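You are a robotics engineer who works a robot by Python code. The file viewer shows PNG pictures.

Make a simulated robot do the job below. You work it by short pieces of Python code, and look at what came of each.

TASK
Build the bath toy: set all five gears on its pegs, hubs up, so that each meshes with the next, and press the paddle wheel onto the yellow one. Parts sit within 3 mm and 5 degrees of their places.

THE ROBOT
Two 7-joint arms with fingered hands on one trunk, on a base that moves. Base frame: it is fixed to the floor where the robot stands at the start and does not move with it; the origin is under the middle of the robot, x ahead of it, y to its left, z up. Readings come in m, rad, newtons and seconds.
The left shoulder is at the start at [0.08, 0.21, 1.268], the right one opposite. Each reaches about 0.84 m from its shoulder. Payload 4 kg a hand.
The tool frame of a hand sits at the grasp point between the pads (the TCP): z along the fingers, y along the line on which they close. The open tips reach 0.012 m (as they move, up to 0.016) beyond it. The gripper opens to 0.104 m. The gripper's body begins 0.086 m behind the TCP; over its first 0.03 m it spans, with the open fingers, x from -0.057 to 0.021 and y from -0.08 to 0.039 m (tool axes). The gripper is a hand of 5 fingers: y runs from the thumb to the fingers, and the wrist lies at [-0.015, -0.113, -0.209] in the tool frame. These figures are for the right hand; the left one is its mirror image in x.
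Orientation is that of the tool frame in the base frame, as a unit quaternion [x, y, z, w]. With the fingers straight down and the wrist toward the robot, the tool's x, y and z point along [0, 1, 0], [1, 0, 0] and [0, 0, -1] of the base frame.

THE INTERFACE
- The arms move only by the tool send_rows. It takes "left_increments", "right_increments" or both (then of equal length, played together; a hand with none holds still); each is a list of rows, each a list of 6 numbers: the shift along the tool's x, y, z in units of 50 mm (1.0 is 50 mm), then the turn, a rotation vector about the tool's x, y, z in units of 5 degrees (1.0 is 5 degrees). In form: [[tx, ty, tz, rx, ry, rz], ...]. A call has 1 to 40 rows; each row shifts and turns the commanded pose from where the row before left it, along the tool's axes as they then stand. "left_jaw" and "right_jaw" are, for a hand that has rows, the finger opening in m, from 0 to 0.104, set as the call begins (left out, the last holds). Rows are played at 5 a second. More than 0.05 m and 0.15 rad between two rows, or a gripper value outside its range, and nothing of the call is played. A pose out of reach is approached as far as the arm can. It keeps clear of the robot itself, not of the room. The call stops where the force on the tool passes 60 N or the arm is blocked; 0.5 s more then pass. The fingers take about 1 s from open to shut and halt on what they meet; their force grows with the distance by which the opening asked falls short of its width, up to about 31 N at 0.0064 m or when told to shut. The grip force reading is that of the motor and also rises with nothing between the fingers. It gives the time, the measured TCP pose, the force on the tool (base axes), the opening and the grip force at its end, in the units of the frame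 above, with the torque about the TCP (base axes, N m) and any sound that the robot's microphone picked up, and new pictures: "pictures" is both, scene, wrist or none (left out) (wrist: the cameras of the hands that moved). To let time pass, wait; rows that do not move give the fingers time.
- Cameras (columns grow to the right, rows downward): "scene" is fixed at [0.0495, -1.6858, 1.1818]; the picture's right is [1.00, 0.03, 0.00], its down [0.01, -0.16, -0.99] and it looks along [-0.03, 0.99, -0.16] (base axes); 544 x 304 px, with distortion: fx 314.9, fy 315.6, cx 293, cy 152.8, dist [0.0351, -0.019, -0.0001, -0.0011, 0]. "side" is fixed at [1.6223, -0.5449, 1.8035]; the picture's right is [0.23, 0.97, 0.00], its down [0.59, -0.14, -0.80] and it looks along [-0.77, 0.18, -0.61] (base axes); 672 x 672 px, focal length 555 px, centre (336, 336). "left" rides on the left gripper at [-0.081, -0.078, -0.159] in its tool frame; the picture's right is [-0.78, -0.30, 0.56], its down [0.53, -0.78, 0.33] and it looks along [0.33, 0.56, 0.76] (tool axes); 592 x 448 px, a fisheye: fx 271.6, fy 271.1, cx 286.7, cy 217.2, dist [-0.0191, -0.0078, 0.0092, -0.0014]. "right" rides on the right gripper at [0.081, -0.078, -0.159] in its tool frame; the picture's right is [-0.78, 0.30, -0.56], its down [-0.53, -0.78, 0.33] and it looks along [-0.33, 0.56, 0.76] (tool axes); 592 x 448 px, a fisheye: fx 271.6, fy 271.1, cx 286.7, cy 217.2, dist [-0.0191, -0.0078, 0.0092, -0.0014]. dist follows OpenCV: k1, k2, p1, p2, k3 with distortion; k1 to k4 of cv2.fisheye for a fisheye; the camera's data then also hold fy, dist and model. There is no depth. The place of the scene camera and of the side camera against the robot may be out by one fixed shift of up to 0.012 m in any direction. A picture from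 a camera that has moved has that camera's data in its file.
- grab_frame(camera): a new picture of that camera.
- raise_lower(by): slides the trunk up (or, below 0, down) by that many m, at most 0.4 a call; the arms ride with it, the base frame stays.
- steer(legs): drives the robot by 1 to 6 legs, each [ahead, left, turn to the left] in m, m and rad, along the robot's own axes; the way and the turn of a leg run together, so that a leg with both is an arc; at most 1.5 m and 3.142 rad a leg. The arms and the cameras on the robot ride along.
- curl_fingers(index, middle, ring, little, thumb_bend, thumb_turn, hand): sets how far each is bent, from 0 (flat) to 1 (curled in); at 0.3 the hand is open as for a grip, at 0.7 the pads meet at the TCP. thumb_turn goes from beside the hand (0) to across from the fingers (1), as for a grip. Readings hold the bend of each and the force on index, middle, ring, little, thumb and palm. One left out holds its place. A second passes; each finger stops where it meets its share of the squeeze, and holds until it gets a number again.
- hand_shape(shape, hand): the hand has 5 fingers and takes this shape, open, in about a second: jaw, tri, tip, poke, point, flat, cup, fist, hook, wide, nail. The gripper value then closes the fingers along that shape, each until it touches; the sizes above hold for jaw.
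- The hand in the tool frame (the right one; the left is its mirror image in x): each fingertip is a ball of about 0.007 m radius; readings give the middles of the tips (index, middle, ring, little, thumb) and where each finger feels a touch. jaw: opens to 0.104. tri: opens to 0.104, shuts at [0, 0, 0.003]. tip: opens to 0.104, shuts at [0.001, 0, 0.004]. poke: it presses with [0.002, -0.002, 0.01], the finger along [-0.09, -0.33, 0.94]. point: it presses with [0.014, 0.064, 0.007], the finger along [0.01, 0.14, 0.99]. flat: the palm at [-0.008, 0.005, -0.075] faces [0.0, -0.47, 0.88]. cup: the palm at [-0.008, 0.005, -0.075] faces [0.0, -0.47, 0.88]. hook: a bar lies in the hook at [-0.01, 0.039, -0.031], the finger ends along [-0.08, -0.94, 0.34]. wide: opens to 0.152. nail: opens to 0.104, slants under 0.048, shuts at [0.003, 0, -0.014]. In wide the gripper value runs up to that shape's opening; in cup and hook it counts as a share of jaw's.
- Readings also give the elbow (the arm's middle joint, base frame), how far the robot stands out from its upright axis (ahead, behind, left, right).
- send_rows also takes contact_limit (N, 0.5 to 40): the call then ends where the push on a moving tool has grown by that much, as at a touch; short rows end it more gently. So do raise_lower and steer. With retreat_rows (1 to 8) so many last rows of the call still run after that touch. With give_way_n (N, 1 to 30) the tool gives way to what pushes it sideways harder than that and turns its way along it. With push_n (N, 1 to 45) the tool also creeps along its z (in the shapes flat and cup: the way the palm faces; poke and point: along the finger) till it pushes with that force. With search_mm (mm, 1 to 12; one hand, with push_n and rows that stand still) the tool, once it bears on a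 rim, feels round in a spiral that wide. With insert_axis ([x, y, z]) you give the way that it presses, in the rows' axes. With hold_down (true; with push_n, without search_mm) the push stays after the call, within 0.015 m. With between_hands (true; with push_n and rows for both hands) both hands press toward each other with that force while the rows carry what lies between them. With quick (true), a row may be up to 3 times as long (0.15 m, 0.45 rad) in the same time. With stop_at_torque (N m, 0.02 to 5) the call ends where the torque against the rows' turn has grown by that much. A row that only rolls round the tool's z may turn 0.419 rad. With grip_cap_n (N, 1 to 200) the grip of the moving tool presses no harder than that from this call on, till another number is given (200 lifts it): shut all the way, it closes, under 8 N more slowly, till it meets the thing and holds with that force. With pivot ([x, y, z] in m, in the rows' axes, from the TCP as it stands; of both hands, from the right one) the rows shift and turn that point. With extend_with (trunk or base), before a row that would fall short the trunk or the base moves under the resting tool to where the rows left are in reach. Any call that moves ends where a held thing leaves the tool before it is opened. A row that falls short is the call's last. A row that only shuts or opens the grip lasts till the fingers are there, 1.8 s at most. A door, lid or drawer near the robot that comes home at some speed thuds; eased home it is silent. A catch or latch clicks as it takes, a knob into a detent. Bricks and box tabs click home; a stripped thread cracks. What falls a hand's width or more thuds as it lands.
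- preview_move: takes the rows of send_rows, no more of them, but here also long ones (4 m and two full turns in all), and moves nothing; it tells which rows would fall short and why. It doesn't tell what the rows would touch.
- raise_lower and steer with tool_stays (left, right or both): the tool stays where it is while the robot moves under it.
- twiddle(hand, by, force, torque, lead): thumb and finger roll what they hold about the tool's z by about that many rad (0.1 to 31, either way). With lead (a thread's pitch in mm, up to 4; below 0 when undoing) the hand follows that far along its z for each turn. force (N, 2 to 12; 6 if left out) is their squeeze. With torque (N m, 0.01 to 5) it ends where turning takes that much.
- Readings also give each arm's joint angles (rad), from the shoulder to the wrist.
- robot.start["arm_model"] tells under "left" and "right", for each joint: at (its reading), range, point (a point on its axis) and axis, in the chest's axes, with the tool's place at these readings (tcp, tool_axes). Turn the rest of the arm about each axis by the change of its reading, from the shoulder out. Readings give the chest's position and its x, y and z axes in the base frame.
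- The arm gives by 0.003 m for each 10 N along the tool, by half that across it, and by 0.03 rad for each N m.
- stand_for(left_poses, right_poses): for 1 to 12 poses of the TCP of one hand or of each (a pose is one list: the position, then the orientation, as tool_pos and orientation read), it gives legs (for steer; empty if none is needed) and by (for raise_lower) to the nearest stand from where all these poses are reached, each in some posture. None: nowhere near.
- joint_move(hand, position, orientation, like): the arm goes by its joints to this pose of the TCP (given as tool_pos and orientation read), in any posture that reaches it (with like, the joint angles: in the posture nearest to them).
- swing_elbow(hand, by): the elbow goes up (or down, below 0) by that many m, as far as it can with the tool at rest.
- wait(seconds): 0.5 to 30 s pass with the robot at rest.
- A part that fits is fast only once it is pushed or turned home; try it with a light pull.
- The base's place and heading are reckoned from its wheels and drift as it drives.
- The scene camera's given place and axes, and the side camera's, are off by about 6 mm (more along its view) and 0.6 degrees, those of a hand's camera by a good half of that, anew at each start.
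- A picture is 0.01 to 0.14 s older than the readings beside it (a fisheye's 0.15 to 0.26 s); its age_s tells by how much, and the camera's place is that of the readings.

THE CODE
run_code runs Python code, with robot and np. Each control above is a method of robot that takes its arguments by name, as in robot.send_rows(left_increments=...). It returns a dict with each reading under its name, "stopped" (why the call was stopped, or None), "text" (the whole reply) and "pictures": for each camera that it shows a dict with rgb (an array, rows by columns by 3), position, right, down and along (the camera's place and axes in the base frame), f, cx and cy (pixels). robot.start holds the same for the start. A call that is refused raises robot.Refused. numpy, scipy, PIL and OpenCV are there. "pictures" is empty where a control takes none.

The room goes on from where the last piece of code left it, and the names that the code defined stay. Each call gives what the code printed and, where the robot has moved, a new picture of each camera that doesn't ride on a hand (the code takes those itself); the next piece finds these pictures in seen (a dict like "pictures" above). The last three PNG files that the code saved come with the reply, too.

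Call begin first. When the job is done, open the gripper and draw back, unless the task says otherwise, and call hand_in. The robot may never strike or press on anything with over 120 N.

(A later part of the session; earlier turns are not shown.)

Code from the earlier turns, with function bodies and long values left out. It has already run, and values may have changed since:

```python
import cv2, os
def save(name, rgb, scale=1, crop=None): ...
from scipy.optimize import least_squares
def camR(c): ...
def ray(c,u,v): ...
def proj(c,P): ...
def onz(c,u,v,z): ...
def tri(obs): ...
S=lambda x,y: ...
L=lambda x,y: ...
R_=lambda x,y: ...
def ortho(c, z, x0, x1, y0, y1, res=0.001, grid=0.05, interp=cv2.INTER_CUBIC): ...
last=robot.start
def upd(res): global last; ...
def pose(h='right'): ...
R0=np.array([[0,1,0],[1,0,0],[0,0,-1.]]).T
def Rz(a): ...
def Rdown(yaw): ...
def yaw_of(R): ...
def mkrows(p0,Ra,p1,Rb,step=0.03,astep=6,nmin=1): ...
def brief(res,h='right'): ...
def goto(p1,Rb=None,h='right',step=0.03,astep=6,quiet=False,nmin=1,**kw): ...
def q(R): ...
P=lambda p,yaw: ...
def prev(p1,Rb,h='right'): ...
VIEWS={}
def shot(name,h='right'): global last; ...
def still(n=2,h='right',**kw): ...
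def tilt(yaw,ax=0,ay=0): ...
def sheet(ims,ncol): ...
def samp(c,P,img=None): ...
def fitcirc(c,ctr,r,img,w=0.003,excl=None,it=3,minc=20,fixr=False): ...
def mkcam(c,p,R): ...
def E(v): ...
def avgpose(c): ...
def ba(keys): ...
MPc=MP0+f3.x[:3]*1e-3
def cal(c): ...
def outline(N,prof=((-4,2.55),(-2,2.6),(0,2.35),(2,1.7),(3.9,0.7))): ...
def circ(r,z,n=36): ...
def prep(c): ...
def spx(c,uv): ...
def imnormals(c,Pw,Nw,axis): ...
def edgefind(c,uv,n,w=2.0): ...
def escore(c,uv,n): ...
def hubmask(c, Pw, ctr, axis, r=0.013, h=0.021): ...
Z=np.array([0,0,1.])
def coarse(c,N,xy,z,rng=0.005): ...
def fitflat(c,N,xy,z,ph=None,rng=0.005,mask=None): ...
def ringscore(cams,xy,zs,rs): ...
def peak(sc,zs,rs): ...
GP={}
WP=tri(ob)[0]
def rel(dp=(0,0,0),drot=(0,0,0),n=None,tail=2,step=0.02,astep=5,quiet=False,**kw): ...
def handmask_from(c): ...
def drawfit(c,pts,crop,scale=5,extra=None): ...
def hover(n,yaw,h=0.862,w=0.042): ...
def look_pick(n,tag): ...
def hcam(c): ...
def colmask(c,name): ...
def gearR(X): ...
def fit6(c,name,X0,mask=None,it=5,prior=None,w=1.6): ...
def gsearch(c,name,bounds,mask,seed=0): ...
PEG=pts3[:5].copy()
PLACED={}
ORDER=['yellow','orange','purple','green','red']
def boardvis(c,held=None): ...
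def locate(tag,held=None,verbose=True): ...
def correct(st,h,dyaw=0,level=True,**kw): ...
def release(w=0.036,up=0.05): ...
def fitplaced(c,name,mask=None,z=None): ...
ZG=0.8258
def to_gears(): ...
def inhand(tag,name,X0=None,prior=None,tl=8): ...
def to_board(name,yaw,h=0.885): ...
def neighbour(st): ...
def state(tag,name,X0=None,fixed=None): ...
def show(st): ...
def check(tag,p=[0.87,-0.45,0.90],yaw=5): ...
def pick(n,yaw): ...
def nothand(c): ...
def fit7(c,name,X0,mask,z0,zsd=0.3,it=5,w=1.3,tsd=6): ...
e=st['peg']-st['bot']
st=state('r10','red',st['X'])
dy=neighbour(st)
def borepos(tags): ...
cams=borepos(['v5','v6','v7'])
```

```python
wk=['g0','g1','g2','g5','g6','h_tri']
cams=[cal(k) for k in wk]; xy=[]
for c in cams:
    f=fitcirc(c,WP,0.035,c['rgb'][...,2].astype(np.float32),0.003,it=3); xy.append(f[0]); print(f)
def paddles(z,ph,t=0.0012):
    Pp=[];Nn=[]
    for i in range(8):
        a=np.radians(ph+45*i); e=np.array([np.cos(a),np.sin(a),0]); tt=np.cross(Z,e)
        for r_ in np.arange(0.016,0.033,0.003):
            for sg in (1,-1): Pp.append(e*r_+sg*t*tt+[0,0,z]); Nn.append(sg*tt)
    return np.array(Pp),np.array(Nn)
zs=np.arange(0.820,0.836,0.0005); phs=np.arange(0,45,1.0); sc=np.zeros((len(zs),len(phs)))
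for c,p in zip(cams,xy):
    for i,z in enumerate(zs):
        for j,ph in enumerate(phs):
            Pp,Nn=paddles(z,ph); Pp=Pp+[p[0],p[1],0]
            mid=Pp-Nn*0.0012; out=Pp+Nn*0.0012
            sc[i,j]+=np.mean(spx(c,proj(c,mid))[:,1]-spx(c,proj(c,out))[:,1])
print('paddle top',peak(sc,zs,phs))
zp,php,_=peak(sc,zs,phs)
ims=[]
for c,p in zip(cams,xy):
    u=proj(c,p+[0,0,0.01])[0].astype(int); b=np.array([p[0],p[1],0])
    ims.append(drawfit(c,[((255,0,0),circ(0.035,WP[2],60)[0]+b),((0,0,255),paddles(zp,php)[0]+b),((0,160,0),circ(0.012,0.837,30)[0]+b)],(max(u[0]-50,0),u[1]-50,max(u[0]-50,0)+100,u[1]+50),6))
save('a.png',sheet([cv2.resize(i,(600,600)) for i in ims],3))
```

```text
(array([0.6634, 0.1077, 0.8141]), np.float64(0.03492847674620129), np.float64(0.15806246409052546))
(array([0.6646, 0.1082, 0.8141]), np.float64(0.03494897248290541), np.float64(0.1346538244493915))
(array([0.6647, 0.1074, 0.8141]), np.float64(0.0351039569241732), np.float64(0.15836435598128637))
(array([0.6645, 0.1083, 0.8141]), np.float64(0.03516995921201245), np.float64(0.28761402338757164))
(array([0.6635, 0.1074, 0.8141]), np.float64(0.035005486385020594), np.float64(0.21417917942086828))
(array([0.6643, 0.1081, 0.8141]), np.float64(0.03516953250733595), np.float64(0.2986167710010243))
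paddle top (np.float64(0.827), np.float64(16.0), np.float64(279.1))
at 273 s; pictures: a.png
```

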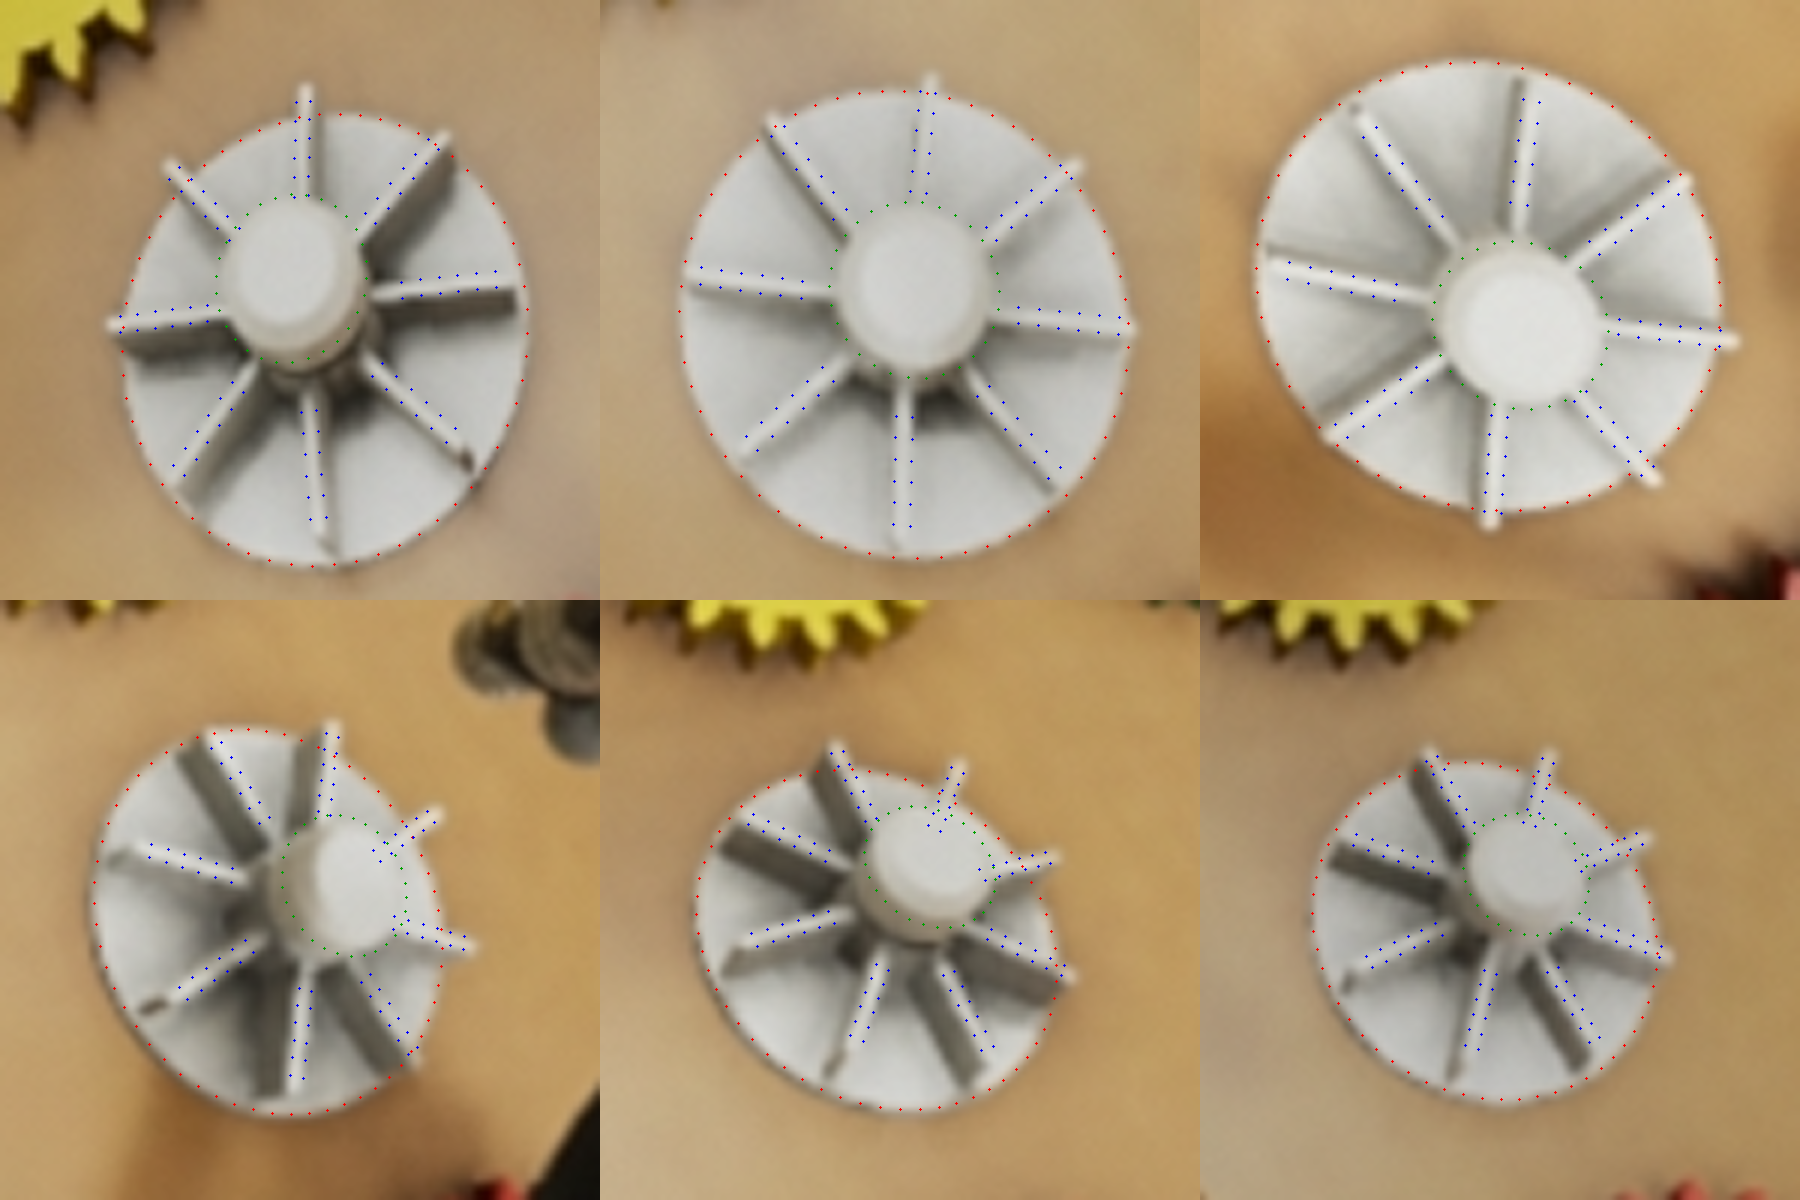

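```python
goto([0.86,-0.42,0.93],Rdown(10),quiet=True); to_gears()
GP['wheel']=(np.array([0.6641,0.1078,0.8141]),16)
hover('wheel',16,h=0.862,w=0.040)
def look_wheel(tag):
    shot(tag); c=cal(tag); mk=nothand(c); ctr=GP['wheel'][0].copy()
    for w in (3,2,1.3):
        Pw,Nn=circ(0.035,0,90); Pw=Pw+ctr; uv,n=imnormals(c,Pw,Nn,Z); e,g=edgefind(c,uv,n,w); ok=(g>8)&hubmask(c,Pw,ctr,Z,0.014,0.027)&(uv[:,0]<275)
        f=least_squares(lambda x:((proj(c,Pw[ok]+[x[0]*1e-3,x[1]*1e-3,0])-e[ok])*n[ok]).sum(1),[0,0],loss='cauchy',f_scale=0.3); ctr[:2]+=f.x*1e-3
    p,R=avgpose(c); d=ctr-p; print(ctr,'offset',d*1e3,'n',ok.sum(),np.median(np.abs(f.fun)))
    save('a.png',drawfit(c,[((255,0,0),Pw[ok]),((0,0,255),paddles(0.8275,16)[0]+[ctr[0],ctr[1],0])],(180,190,330,350),6))
    return d
d=look_wheel('w0')
assert np.linalg.norm(d[:2])<0.005
rel([d[0],d[1],d[2]+0.030],step=0.008,right_jaw=0.036,quiet=True)
d=look_wheel('w1')
```

```text
[0.6652 0.1086 0.8141] offset [  1.2169  -1.0415 -46.4879] n 54 0.10113664744681405
[0.6646 0.1081 0.8141] offset [  1.1987  -0.3564 -30.7287] n 49 0.11632034925756142
at 283 s; pictures: scene, side, a.png
```

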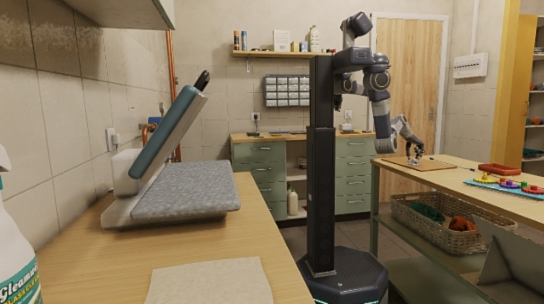

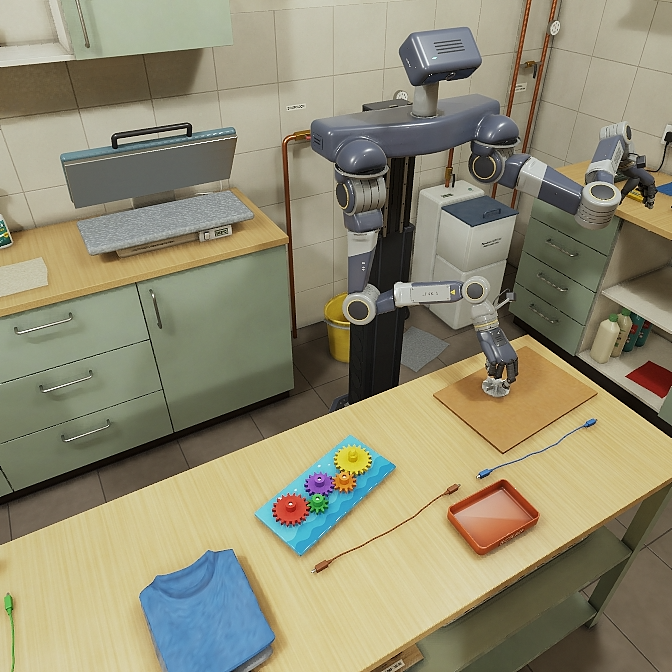

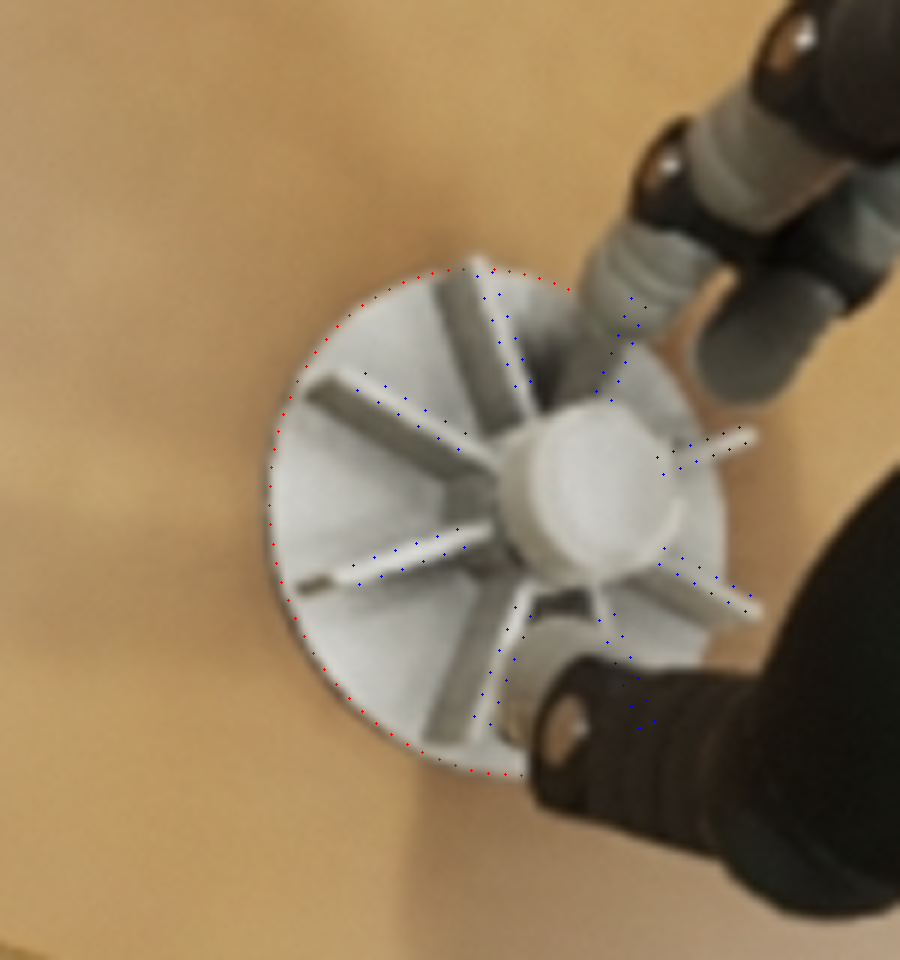

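```python
rel([d[0],d[1],-0.002],quiet=True,right_jaw=0.032,tail=3)
r1=rel([0,0,-0.008],step=0.0007,tail=0,contact_limit=2.5); print(r1['right_finger forces'])
r1=rel([0,0,0.0004]); shot('w2')
res=still(8,right_jaw=0.0,grip_cap_n=15); brief(res); print(res['right_fingertips'],res['right_finger forces'])
shot('w3')
res=rel([0,0,0.012],step=0.004); print(res['right_fingertips'],res['right_finger forces'])
shot('w4')
save('a.png',np.hstack([drawfit(VIEWS[k],[],(190,190,330,350),4) for k in ['w2','w3','w4']]))
```

```text
right t=286.6 p [0.6646 0.1062 0.837 ] yaw 15.8 z [-0.004  0.008 -1.   ] F [-0.7, -0.7, 2.7] w 0.0309 ff 0.0 stop None
[0.0, 0.0, 0.1, 0.0, 1.6, 0.1]
right t=287.4 p [0.6656 0.1064 0.8357] yaw 15.8 z [-0.005  0.006 -1.   ] F [0.6, -0.4, 0.4] w 0.0347 ff 0.0 stop None
right t=289.7 p [0.6651 0.1065 0.8361] yaw 15.8 z [-0.004  0.008 -1.   ] F [0.1, -0.3, 0.4] w 0.0155 ff 15.0 stop None
[[0.0096, 0.0134, 0.0038], [-0.0098, 0.0117, 0.003], [-0.0248, -0.0064, -0.0646], [-0.0368, -0.0073, -0.0687], [0.0009, -0.0149, 0.0021]] [7.0, 5.8, 0.0, 0.0, 14.9, 0.0]
right t=291.0 p [0.6654 0.1074 0.8499] yaw 15.8 z [-0.004  0.008 -1.   ] F [-0.2, -0.1, -0.3] w 0.0153 ff 15.5 stop None
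[[0.0096, 0.0134, 0.0038], [-0.0098, 0.0117, 0.003], [-0.0254, -0.0045, -0.0665], [-0.0375, -0.0051, -0.0703], [0.0009, -0.0149, 0.0021]] [7.0, 6.2, 0.0, 0.0, 14.8, 0.1]
at 291 s; pictures: scene, side, a.png
```

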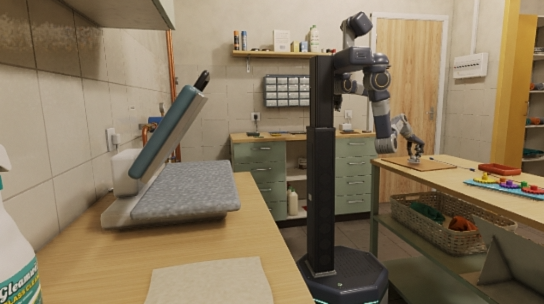

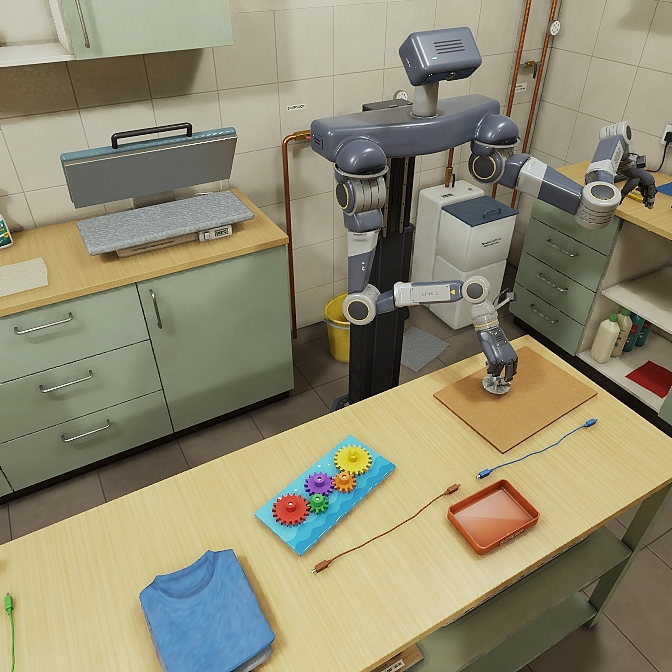

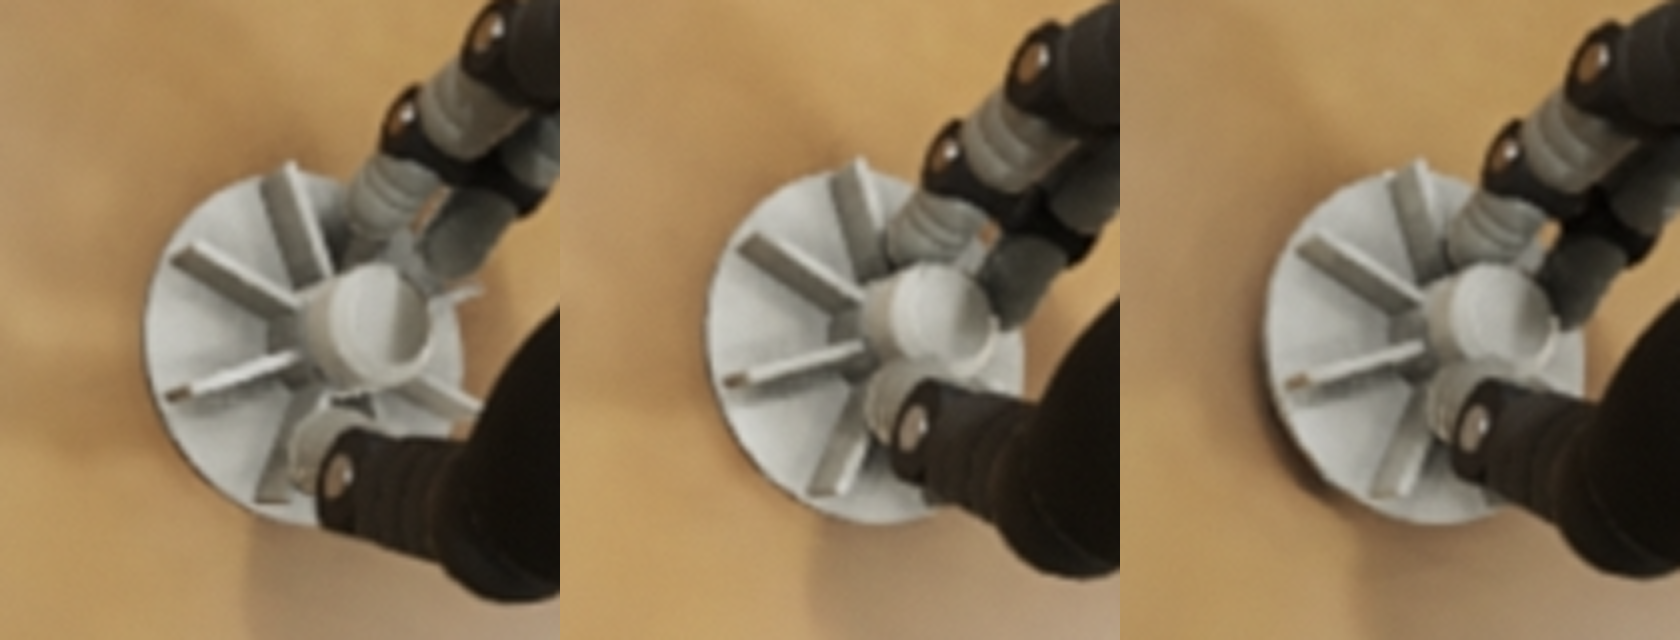

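```python
def wheelmodel():
    Rm,Rn=circ(0.035,0,90); Pp,Pn=paddles(0.0134,0,0.0011); Hm,Hn=circ(0.0115,0.0245,36)
    return np.vstack([Rm,Pp,Hm]),np.vstack([Rn,Pn,Hn]),np.r_[np.zeros(90),np.ones(len(Pp)),2*np.ones(36)]
WM,WNn,WT=wheelmodel()
hm=np.zeros((448,592),np.uint8)
cv2.fillPoly(hm,[np.array([[268,252],[272,240],[290,200],[400,200],[400,400],[278,400],[279,310],[268,300],[263,290],[268,277],[282,280],[300,285],[308,285],[308,273],[296,268],[291,256],[280,258]])],1)
wmask=lambda uv: hm[np.clip(uv[:,1].round().astype(int),0,447),np.clip(uv[:,0].round().astype(int),0,591)]==0
def fitwheel(tag,X0,bias=None,tprior=None):
    c=hcam(tag); X=np.array(X0,float); W=lambda X:WM@gearR(X).T+X[:3]*1e-3
    for w in (2.0,1.5,1.1,1.1):
        R=gearR(X); Pw=W(X); uv,n=imnormals(c,Pw,WNn@R.T,R[:,2]); b=np.zeros(len(uv)) if bias is None else np.nan_to_num(bias)
        e,g=edgefind(c,uv+b[:,None]*n,n,w); e=e-b[:,None]*n
        ok=(g>7)&wmask(uv)&(hubmask(c,Pw,X[:3]*1e-3,R[:,2],0.013,0.026)|(WT==2))
        if bias is not None: ok&=~np.isnan(bias)
        tp,ts=tprior if tprior is not None else (np.zeros(2),8)
        f=least_squares(lambda X:np.r_[((proj(c,W(X)[ok])-e[ok])*n[ok]).sum(1),(X[2]-X0[2])/0.3*.5,(X[3:5]-tp)/ts*.3],X,loss='soft_l1',f_scale=0.25); X=f.x
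    r_=np.where(ok,((e-proj(c,W(X)))*n).sum(1),np.nan)
    print(tag,'X',X.round(2),'n',ok.sum(),'med %.2f'%np.nanmedian(np.abs(r_)))
    return X,r_,drawfit(c,[((255,0,0),W(X)[ok])],(190,190,330,350),4)
p,R=avgpose(VIEWS['w3']); zH=(0.8141-np.mean([p[2],0.8361,0.8363]))*1e3; up=(R@R0.T).T@Z; t0=np.degrees([-up[1],up[0]]); print(zH,t0)
XW3,bias,i1=fitwheel('w3',[0.5,0,zH,t0[0],t0[1],-3],tprior=(t0,0.03))
XW,_,i2=fitwheel('w4',XW3,bias)
rel([0,0,0.03],step=0.01,quiet=True,tail=0)
goto([0.70,0.08,0.93],quiet=True); goto([0.78,-0.05,0.93],Rdown(16),quiet=True); goto([*PEG[0,:2],0.93],Rdown(5),quiet=True); goto([*PEG[0,:2],0.90],Rdown(5),step=0.015); still(3); shot('w5')
XW,_,i3=fitwheel('w5',XW,bias)
save('a.png',np.hstack([i1,i2,i3]))
```

```text
-22.056673434918018 [-0.4924 -0.115 ]
w3 X [  0.48   1.88 -22.23  -0.5   -0.11  -2.98] n 90 med 0.20
w4 X [  0.16   2.01 -22.08  -0.61  -0.31  -2.9 ] n 88 med 0.19
right t=299.1 p [ 0.8194 -0.3209  0.9004] yaw 4.9 z [ 0.    -0.006 -1.   ] F [0.1, -0.2, -0.7] w 0.0141 ff 14.4 stop None
w5 X [  0.19   3.59 -22.17   2.11  -0.85  -3.26] n 70 med 0.20
at 300 s; pictures: scene, side, a.png
```

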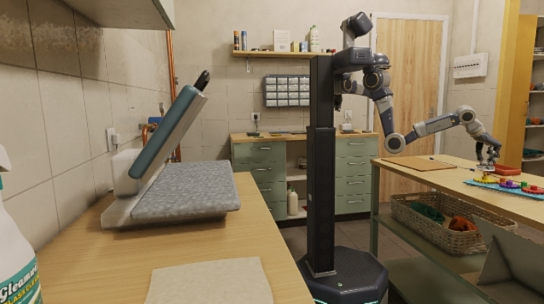

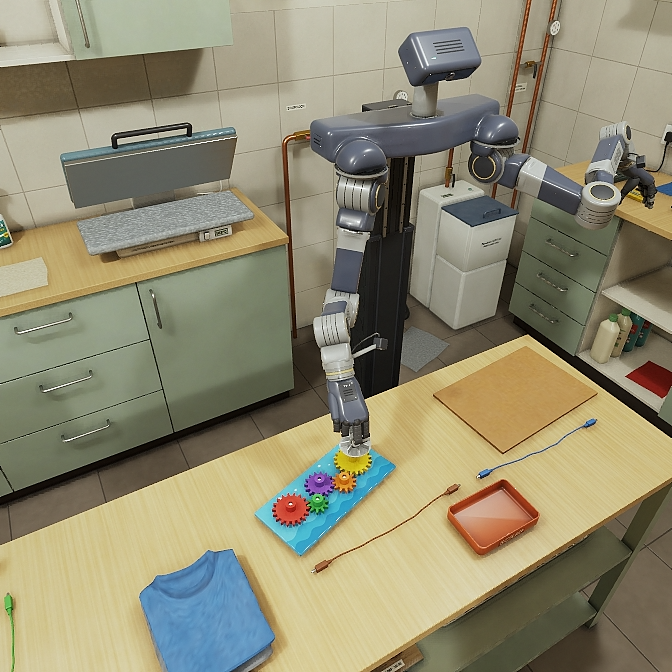

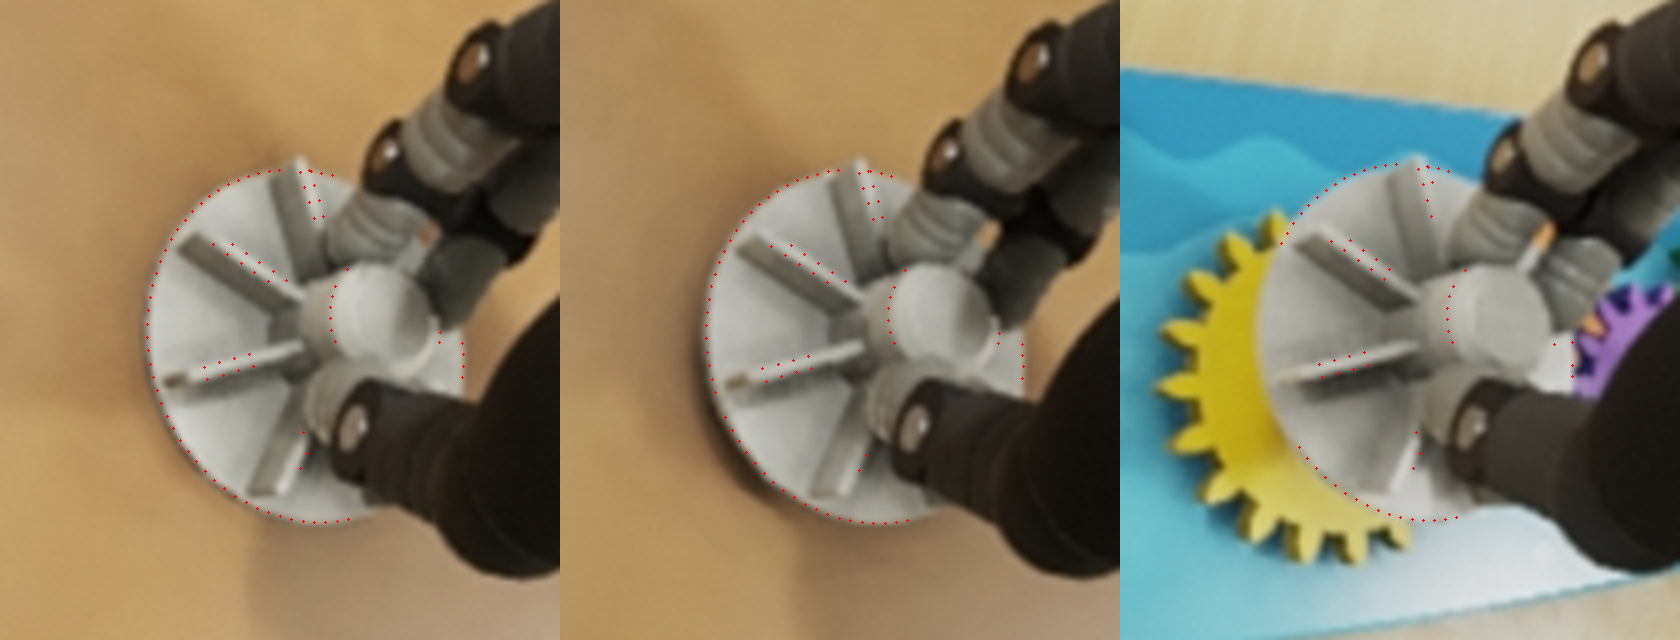

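```python
STUB=np.array([PEG[0,0]-0.0002,PEG[0,1]+0.0002,0.842])
def wstate(tag,X0):
    X,_,im=fitwheel(tag,X0,bias); X[2]=X0[2]
    (p,R),c,Pw=locate(tag,(X,0.036))
    RH=R@R0.T; Rg=RH@gearR(X); top=p+RH@X[:3]*1e-3; ax=Rg[:,2]; bot=top-ax*0.0023
    m=np.zeros((448,592),np.uint8); cv2.fillConvexPoly(m,cv2.convexHull(proj(c,np.vstack([circ(0.039,0)[0]+top,circ(0.037,0.014)[0]+top])).round().astype(np.int32)),1); mk=nothand(c)
    mask=lambda uv: mk(uv)&(m[np.clip(uv[:,1].round().astype(int),0,447),np.clip(uv[:,0].round().astype(int),0,591)]==0)
    try:
        f=fit6(c,'yellow',[*(STUB[:2]*1e3),ZG*1e3,0,0,PLACED['yellow']],mask,prior=(np.array([*(STUB[:2]*1e3),ZG*1e3-.5,0,0,PLACED['yellow']]),np.array([5,5,.1,.1,.1,10])),w=1.5)
        print('  yellow off',(f[0][:2]-STUB[:2]*1e3).round(2),'phase %.1f n %d'%(f[0][5],len(f[3]))); yp=f[3]
    except Exception as e_: yp=Pw[:1]
    print('  tcp',p,'bottom-seat mm',((bot-STUB)*1e3).round(2),'tilt',np.degrees(ax[:2]).round(2))
    save('a.png',drawfit(c,[((255,0,0),WM[WT==0]@Rg.T+top),((255,0,0),WM[WT==2]@Rg.T+top),((0,0,255),yp)],(170,190,340,370),5))
    return dict(X=X,p=p,R=R,c=c,top=top,bot=bot,ax=ax,peg=STUB)
st=wstate('w5',XW)
correct(st,0.020); shot('w6'); st=wstate('w6',st['X'])
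e=st['peg']-st['bot']
rel([e[0]*.7,e[1]*.7,e[2]+0.017],quiet=True,tail=3); shot('w7'); st=wstate('w7',st['X'])
```

```text
w5 X [ -0.65   4.16 -21.29   2.3   -0.65  -3.75] n 74 med 0.26
w5 loc corr [ 0.38  0.32 -0.15  0.23 -0.03 -0.48] n 57 med 0.18
  yellow off [ 0.18 -0.77] phase 16.4 n 115
  tcp [ 0.8203 -0.3203  0.8998] bottom-seat mm [-1.74  5.8  33.32] tilt [-0.47 -2.01]
right t=301.0 p [ 0.823  -0.3262  0.887 ] yaw 4.9 z [-0.01  -0.04  -0.999] F [-0.1, -0.6, 0.1] w 0.0137 ff 14.8 stop None
w6 X [ -0.44   3.8  -22.15   2.07  -1.57  -2.88] n 76 med 0.30
w6 loc corr [-0.91  0.12 -0.69  0.09  0.37 -0.17] n 70 med 0.11
  yellow off [ 0.34 -0.88] phase 16.6 n 124
  tcp [ 0.8221 -0.3258  0.8861] bottom-seat mm [ 0.1  -0.84 19.54] tilt [-0.86  0.11]
w7 X [ -0.3    3.77 -22.2    1.89  -1.95  -2.77] n 79 med 0.29
w7 loc corr [-0.16 -0.29  0.15 -0.03 -0.02 -0.14] n 66 med 0.17
  yellow off [ 0.6  -0.61] phase 16.7 n 118
  tcp [ 0.822  -0.3245  0.8825] bottom-seat mm [ 0.17  0.44 15.9 ] tilt [-1.25  0.24]
at 302 s; pictures: scene, side, a.png
```

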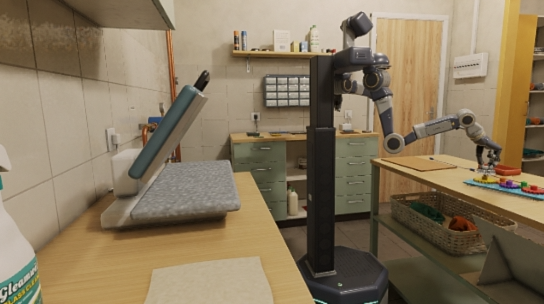

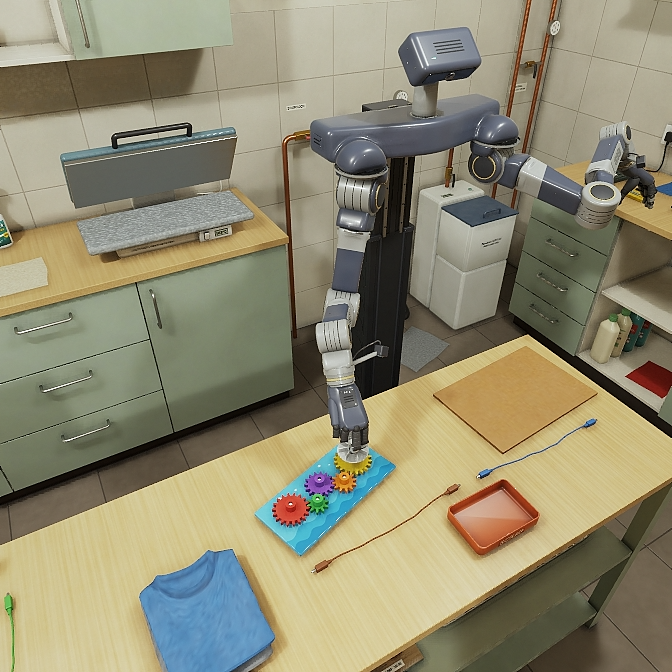

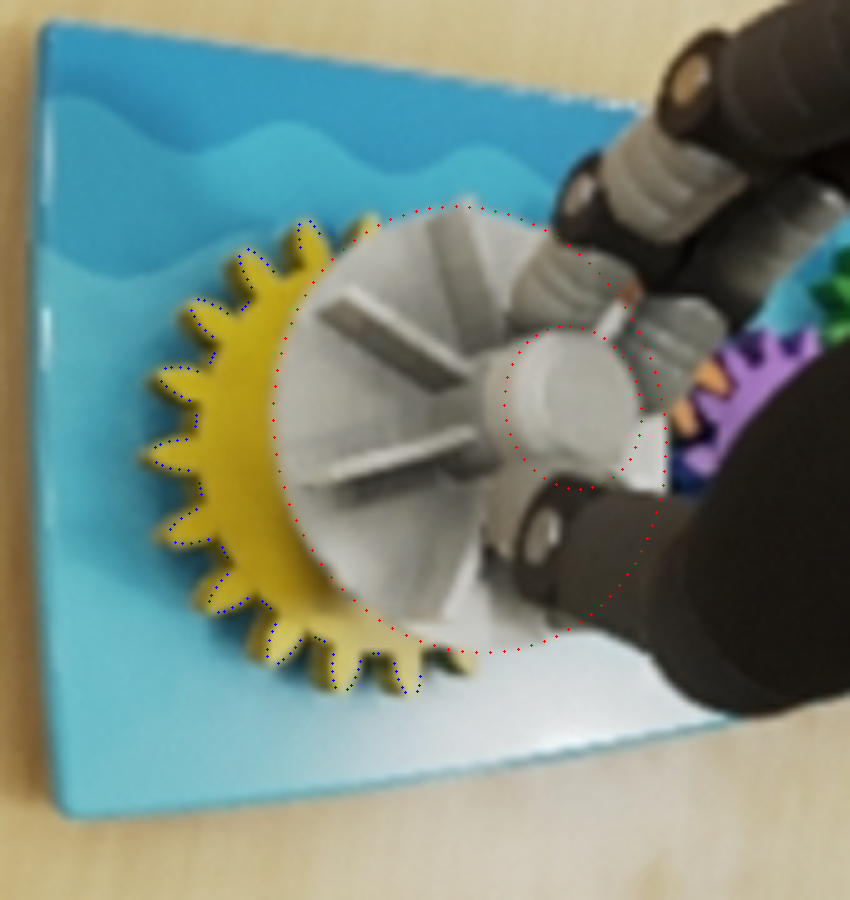

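```python
rel([-0.0002,-0.0004,0],quiet=True,tail=0)
res=rel([0,0,-0.017],step=0.0007,tail=0,contact_limit=4); print(res['text'][-300:])
still(2); brief(last); shot('w8'); st=wstate('w8',st['X'])
```

```text
right t=307.4 p [ 0.8223 -0.3248  0.8707] yaw 4.9 z [-0.008 -0.039 -0.999] F [-0.2, 1.9, 0.9] w 0.0136 ff 15.4 stop stopped in row 23 (right hand): the force on the tool changed by as much as was asked; the commanded pose now lies on the row's line, as far along as the tool got
position: [0.2389, -0.0128, 1.2621]
chest axes: [[0.9621, 0.2726, -0.002], [-0.2726, 0.9621, -0.0006], [0.0018, 0.0011, 1.0]]
heard: snap
stopped in row 23 (right hand): the force on the tool changed by as much as was asked; the commanded pose now lies on the row's line, as far along as the tool got
right t=307.9 p [ 0.8223 -0.3246  0.8706] yaw 4.9 z [-0.008 -0.039 -0.999] F [0.8, 0.9, 0.7] w 0.0149 ff 15.3 stop None
w8 X [ -0.51   4.18 -21.88   2.02  -2.04  -3.01] n 79 med 0.32
w8 loc corr [-0.7  -1.13 -0.11 -0.2   0.09  0.22] n 63 med 0.18
  yellow off [ 0.97 -1.35] phase 16.1 n 101
  tcp [ 0.8215 -0.3249  0.8697] bottom-seat mm [-0.54  0.41  3.1 ] tilt [-1.44  0.04]
at 308 s; pictures: scene, side, a.png
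```

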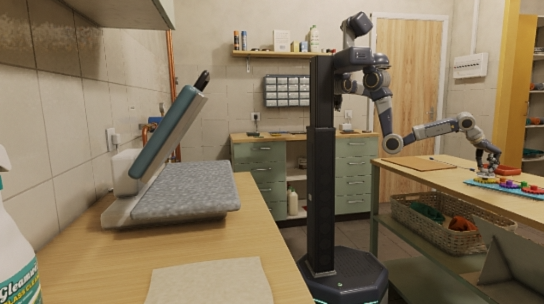

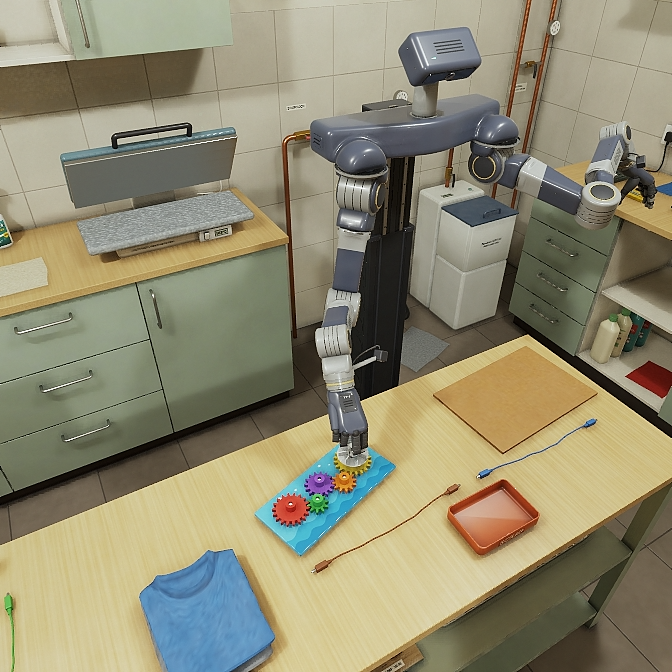

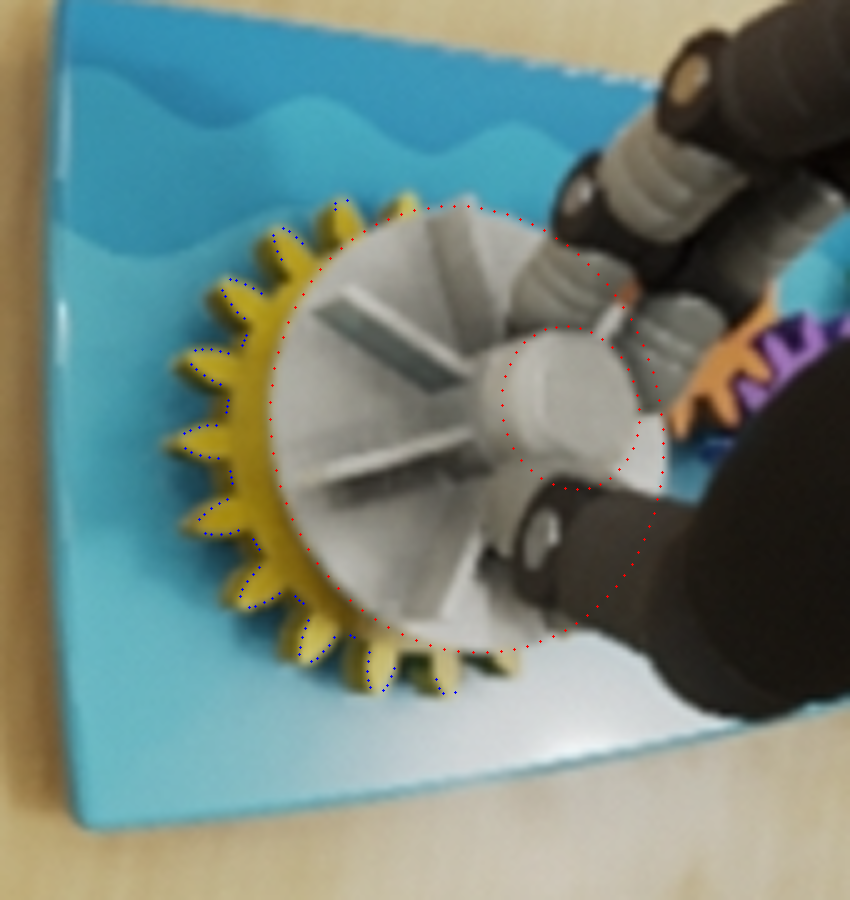

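```python
def heard(res): return [l for l in res['text'].split('\n') if l.startswith('heard') or 'push' in l or 'stopp' in l]
for F in (8,15):
    res=still(10,push_n=F); brief(res); print(heard(res),res['right_fingertips'][:2],res['right_fingertips'][4],res['right_finger forces'])
    shot('w9_%d'%F); st=wstate('w9_%d'%F,st['X'])
```

```text
right t=310.1 p [ 0.8224 -0.3249  0.8704] yaw 4.8 z [-0.003 -0.041 -0.999] F [-0.8, -0.3, 7.6] w 0.015 ff 14.8 stop None
[] [[0.0094, 0.0137, 0.0031], [-0.0091, 0.0107, 0.0026]] [0.0007, -0.0151, 0.0034] [13.7, 8.7, 0.0, 0.1, 18.0, 0.0]
w9_8 X [ -0.81   4.19 -21.85   2.13  -1.73  -3.06] n 83 med 0.31
w9_8 loc corr [-1.12 -0.09 -0.64 -0.09  0.23  0.63] n 62 med 0.17
  yellow off [ 0.91 -1.5 ] phase 16.0 n 106
  tcp [ 0.8215 -0.3249  0.8698] bottom-seat mm [-0.75  0.39  3.23] tilt [-1.38  0.06]
right t=312.3 p [ 0.8227 -0.3258  0.8708] yaw 4.8 z [-0.005 -0.041 -0.999] F [-2.7, 0.2, 14.0] w 0.0143 ff 15.1 stop None
[] [[0.0091, 0.0131, 0.0025], [-0.0076, 0.0105, 0.0044]] [0.0007, -0.0151, 0.0034] [8.3, 8.8, 0.0, 0.1, 27.4, 0.0]
w9_15 X [ -1.76   5.   -20.8    3.01  -1.22  -2.48] n 85 med 0.30
w9_15 loc corr [-0.67  0.61 -0.45 -0.01  0.11  0.92] n 63 med 0.10
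  yellow off [ 0.97 -1.48] phase 16.0 n 100
  tcp [ 0.8222 -0.3256  0.8696] bottom-seat mm [-1.16  0.45  2.91] tilt [-0.69 -0.69]
at 312 s; pictures: scene, side, a.png
```

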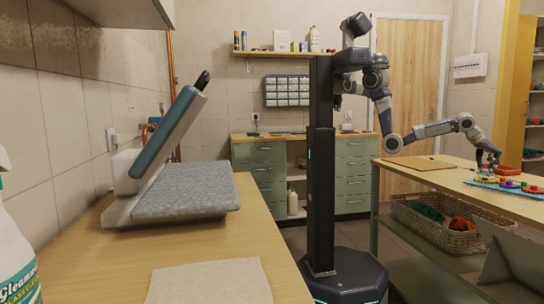

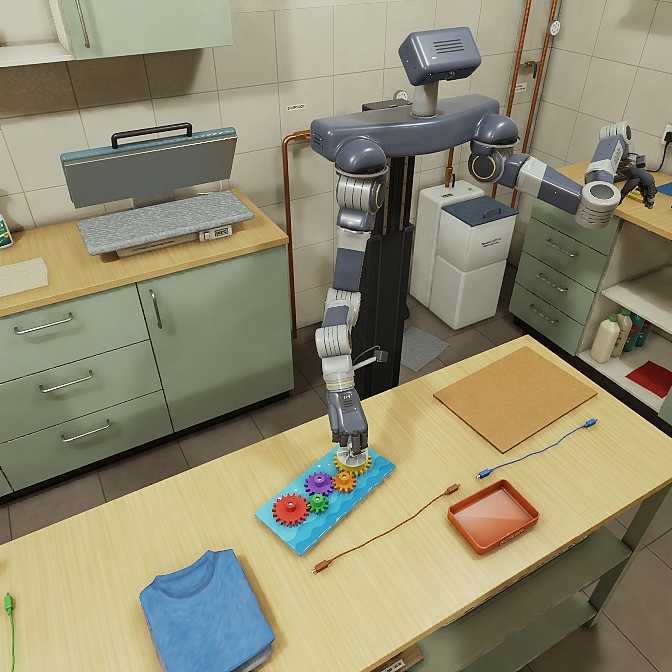

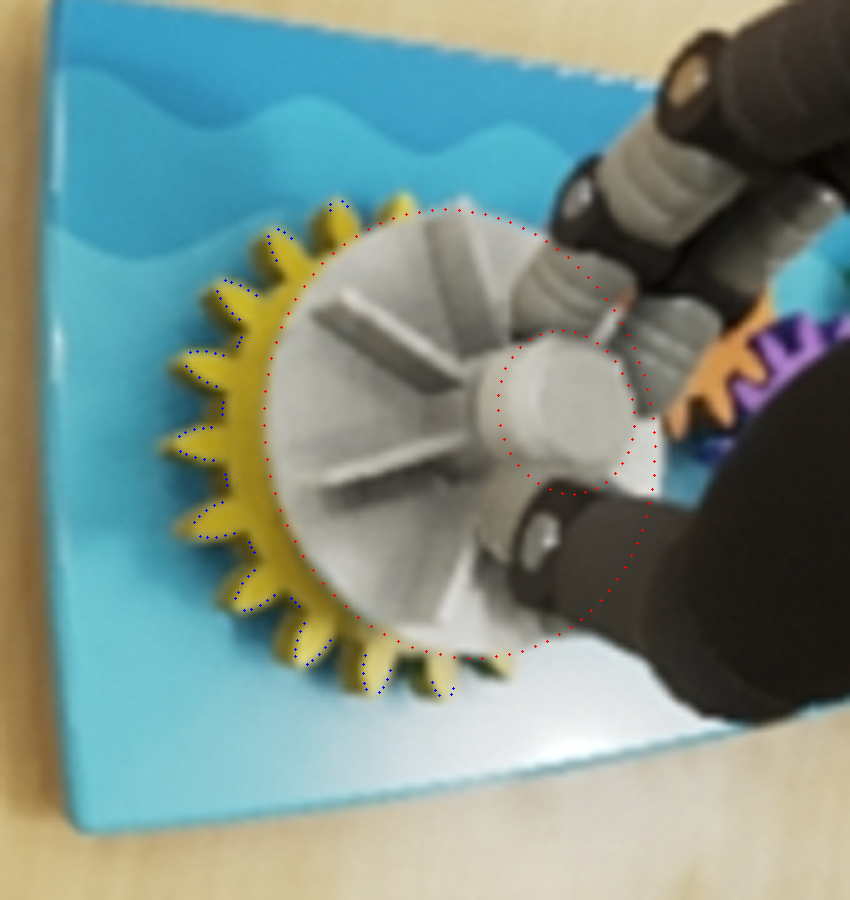

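```python
res=still(3); brief(res)
release(0.036,0.04)
def aim(cam_pos,target,roll_yaw):
    pass
cands=[([0.83,-0.24,0.90],tilt(0,0,-35)),([0.85,-0.26,0.90],tilt(10,0,-40)),([0.80,-0.20,0.88],tilt(-10,0,-30))]
for p,R in cands:
    print(p,np.array(p)+R@MPc,prev(p,R)[:200])
goto([0.83,-0.40,0.92],Rdown(10),quiet=True); still(3); shot('x1')
goto([0.80,-0.38,0.92],Rdown(-40),quiet=True); still(3); shot('x2')
goto([0.76,-0.28,0.92],Rdown(-20),quiet=True); still(3); shot('x3')
ims=[]
for k in ['x1','x2','x3']:
    c=cal(k); u=proj(c,STUB)[0].astype(int); ims.append(drawfit(c,[],(u[0]-60,u[1]-60,u[0]+60,u[1]+60),5))
save('a.png',np.hstack(ims))
```

```text
right t=313.0 p [ 0.8228 -0.3258  0.8708] yaw 4.8 z [-0.005 -0.044 -0.999] F [-1.9, 0.4, 14.8] w 0.0143 ff 14.7 stop None
right t=316.1 p [ 0.8231 -0.3259  0.8713] yaw 4.8 z [-0.005 -0.044 -0.999] F [-0.8, -0.2, -1.0] w 0.0361 ff 0.0 stop None
[0.83, -0.24, 0.9] [ 0.7555 -0.0816  0.9812] every row is in reach
right fingertips at the last pose, as now bent (base frame): [[0.853, -0.235, 0.892], [0.854, -0.249, 0.901], [0.822, -0.229, 0.96], [0.821, -0.234, 0.971], [0.803, -0.242, 0.897
[0.85, -0.26, 0.9] [ 0.748  -0.1105  0.967 ] every row is in reach
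right fingertips at the last pose, as now bent (base frame): [[0.872, -0.252, 0.891], [0.875, -0.265, 0.902], [0.839, -0.245, 0.959], [0.839, -0.25, 0.971], [0.824, -0.267, 0.898
[0.8, -0.2, 0.88] [ 0.7528 -0.0386  0.9747] every row is in reach
right fingertips at the last pose, as now bent (base frame): [[0.824, -0.199, 0.872], [0.822, -0.214, 0.88], [0.793, -0.193, 0.94], [0.791, -0.199, 0.951], [0.773, -0.198, 0.877]
at 325 s; pictures: scene, side, a.png
```

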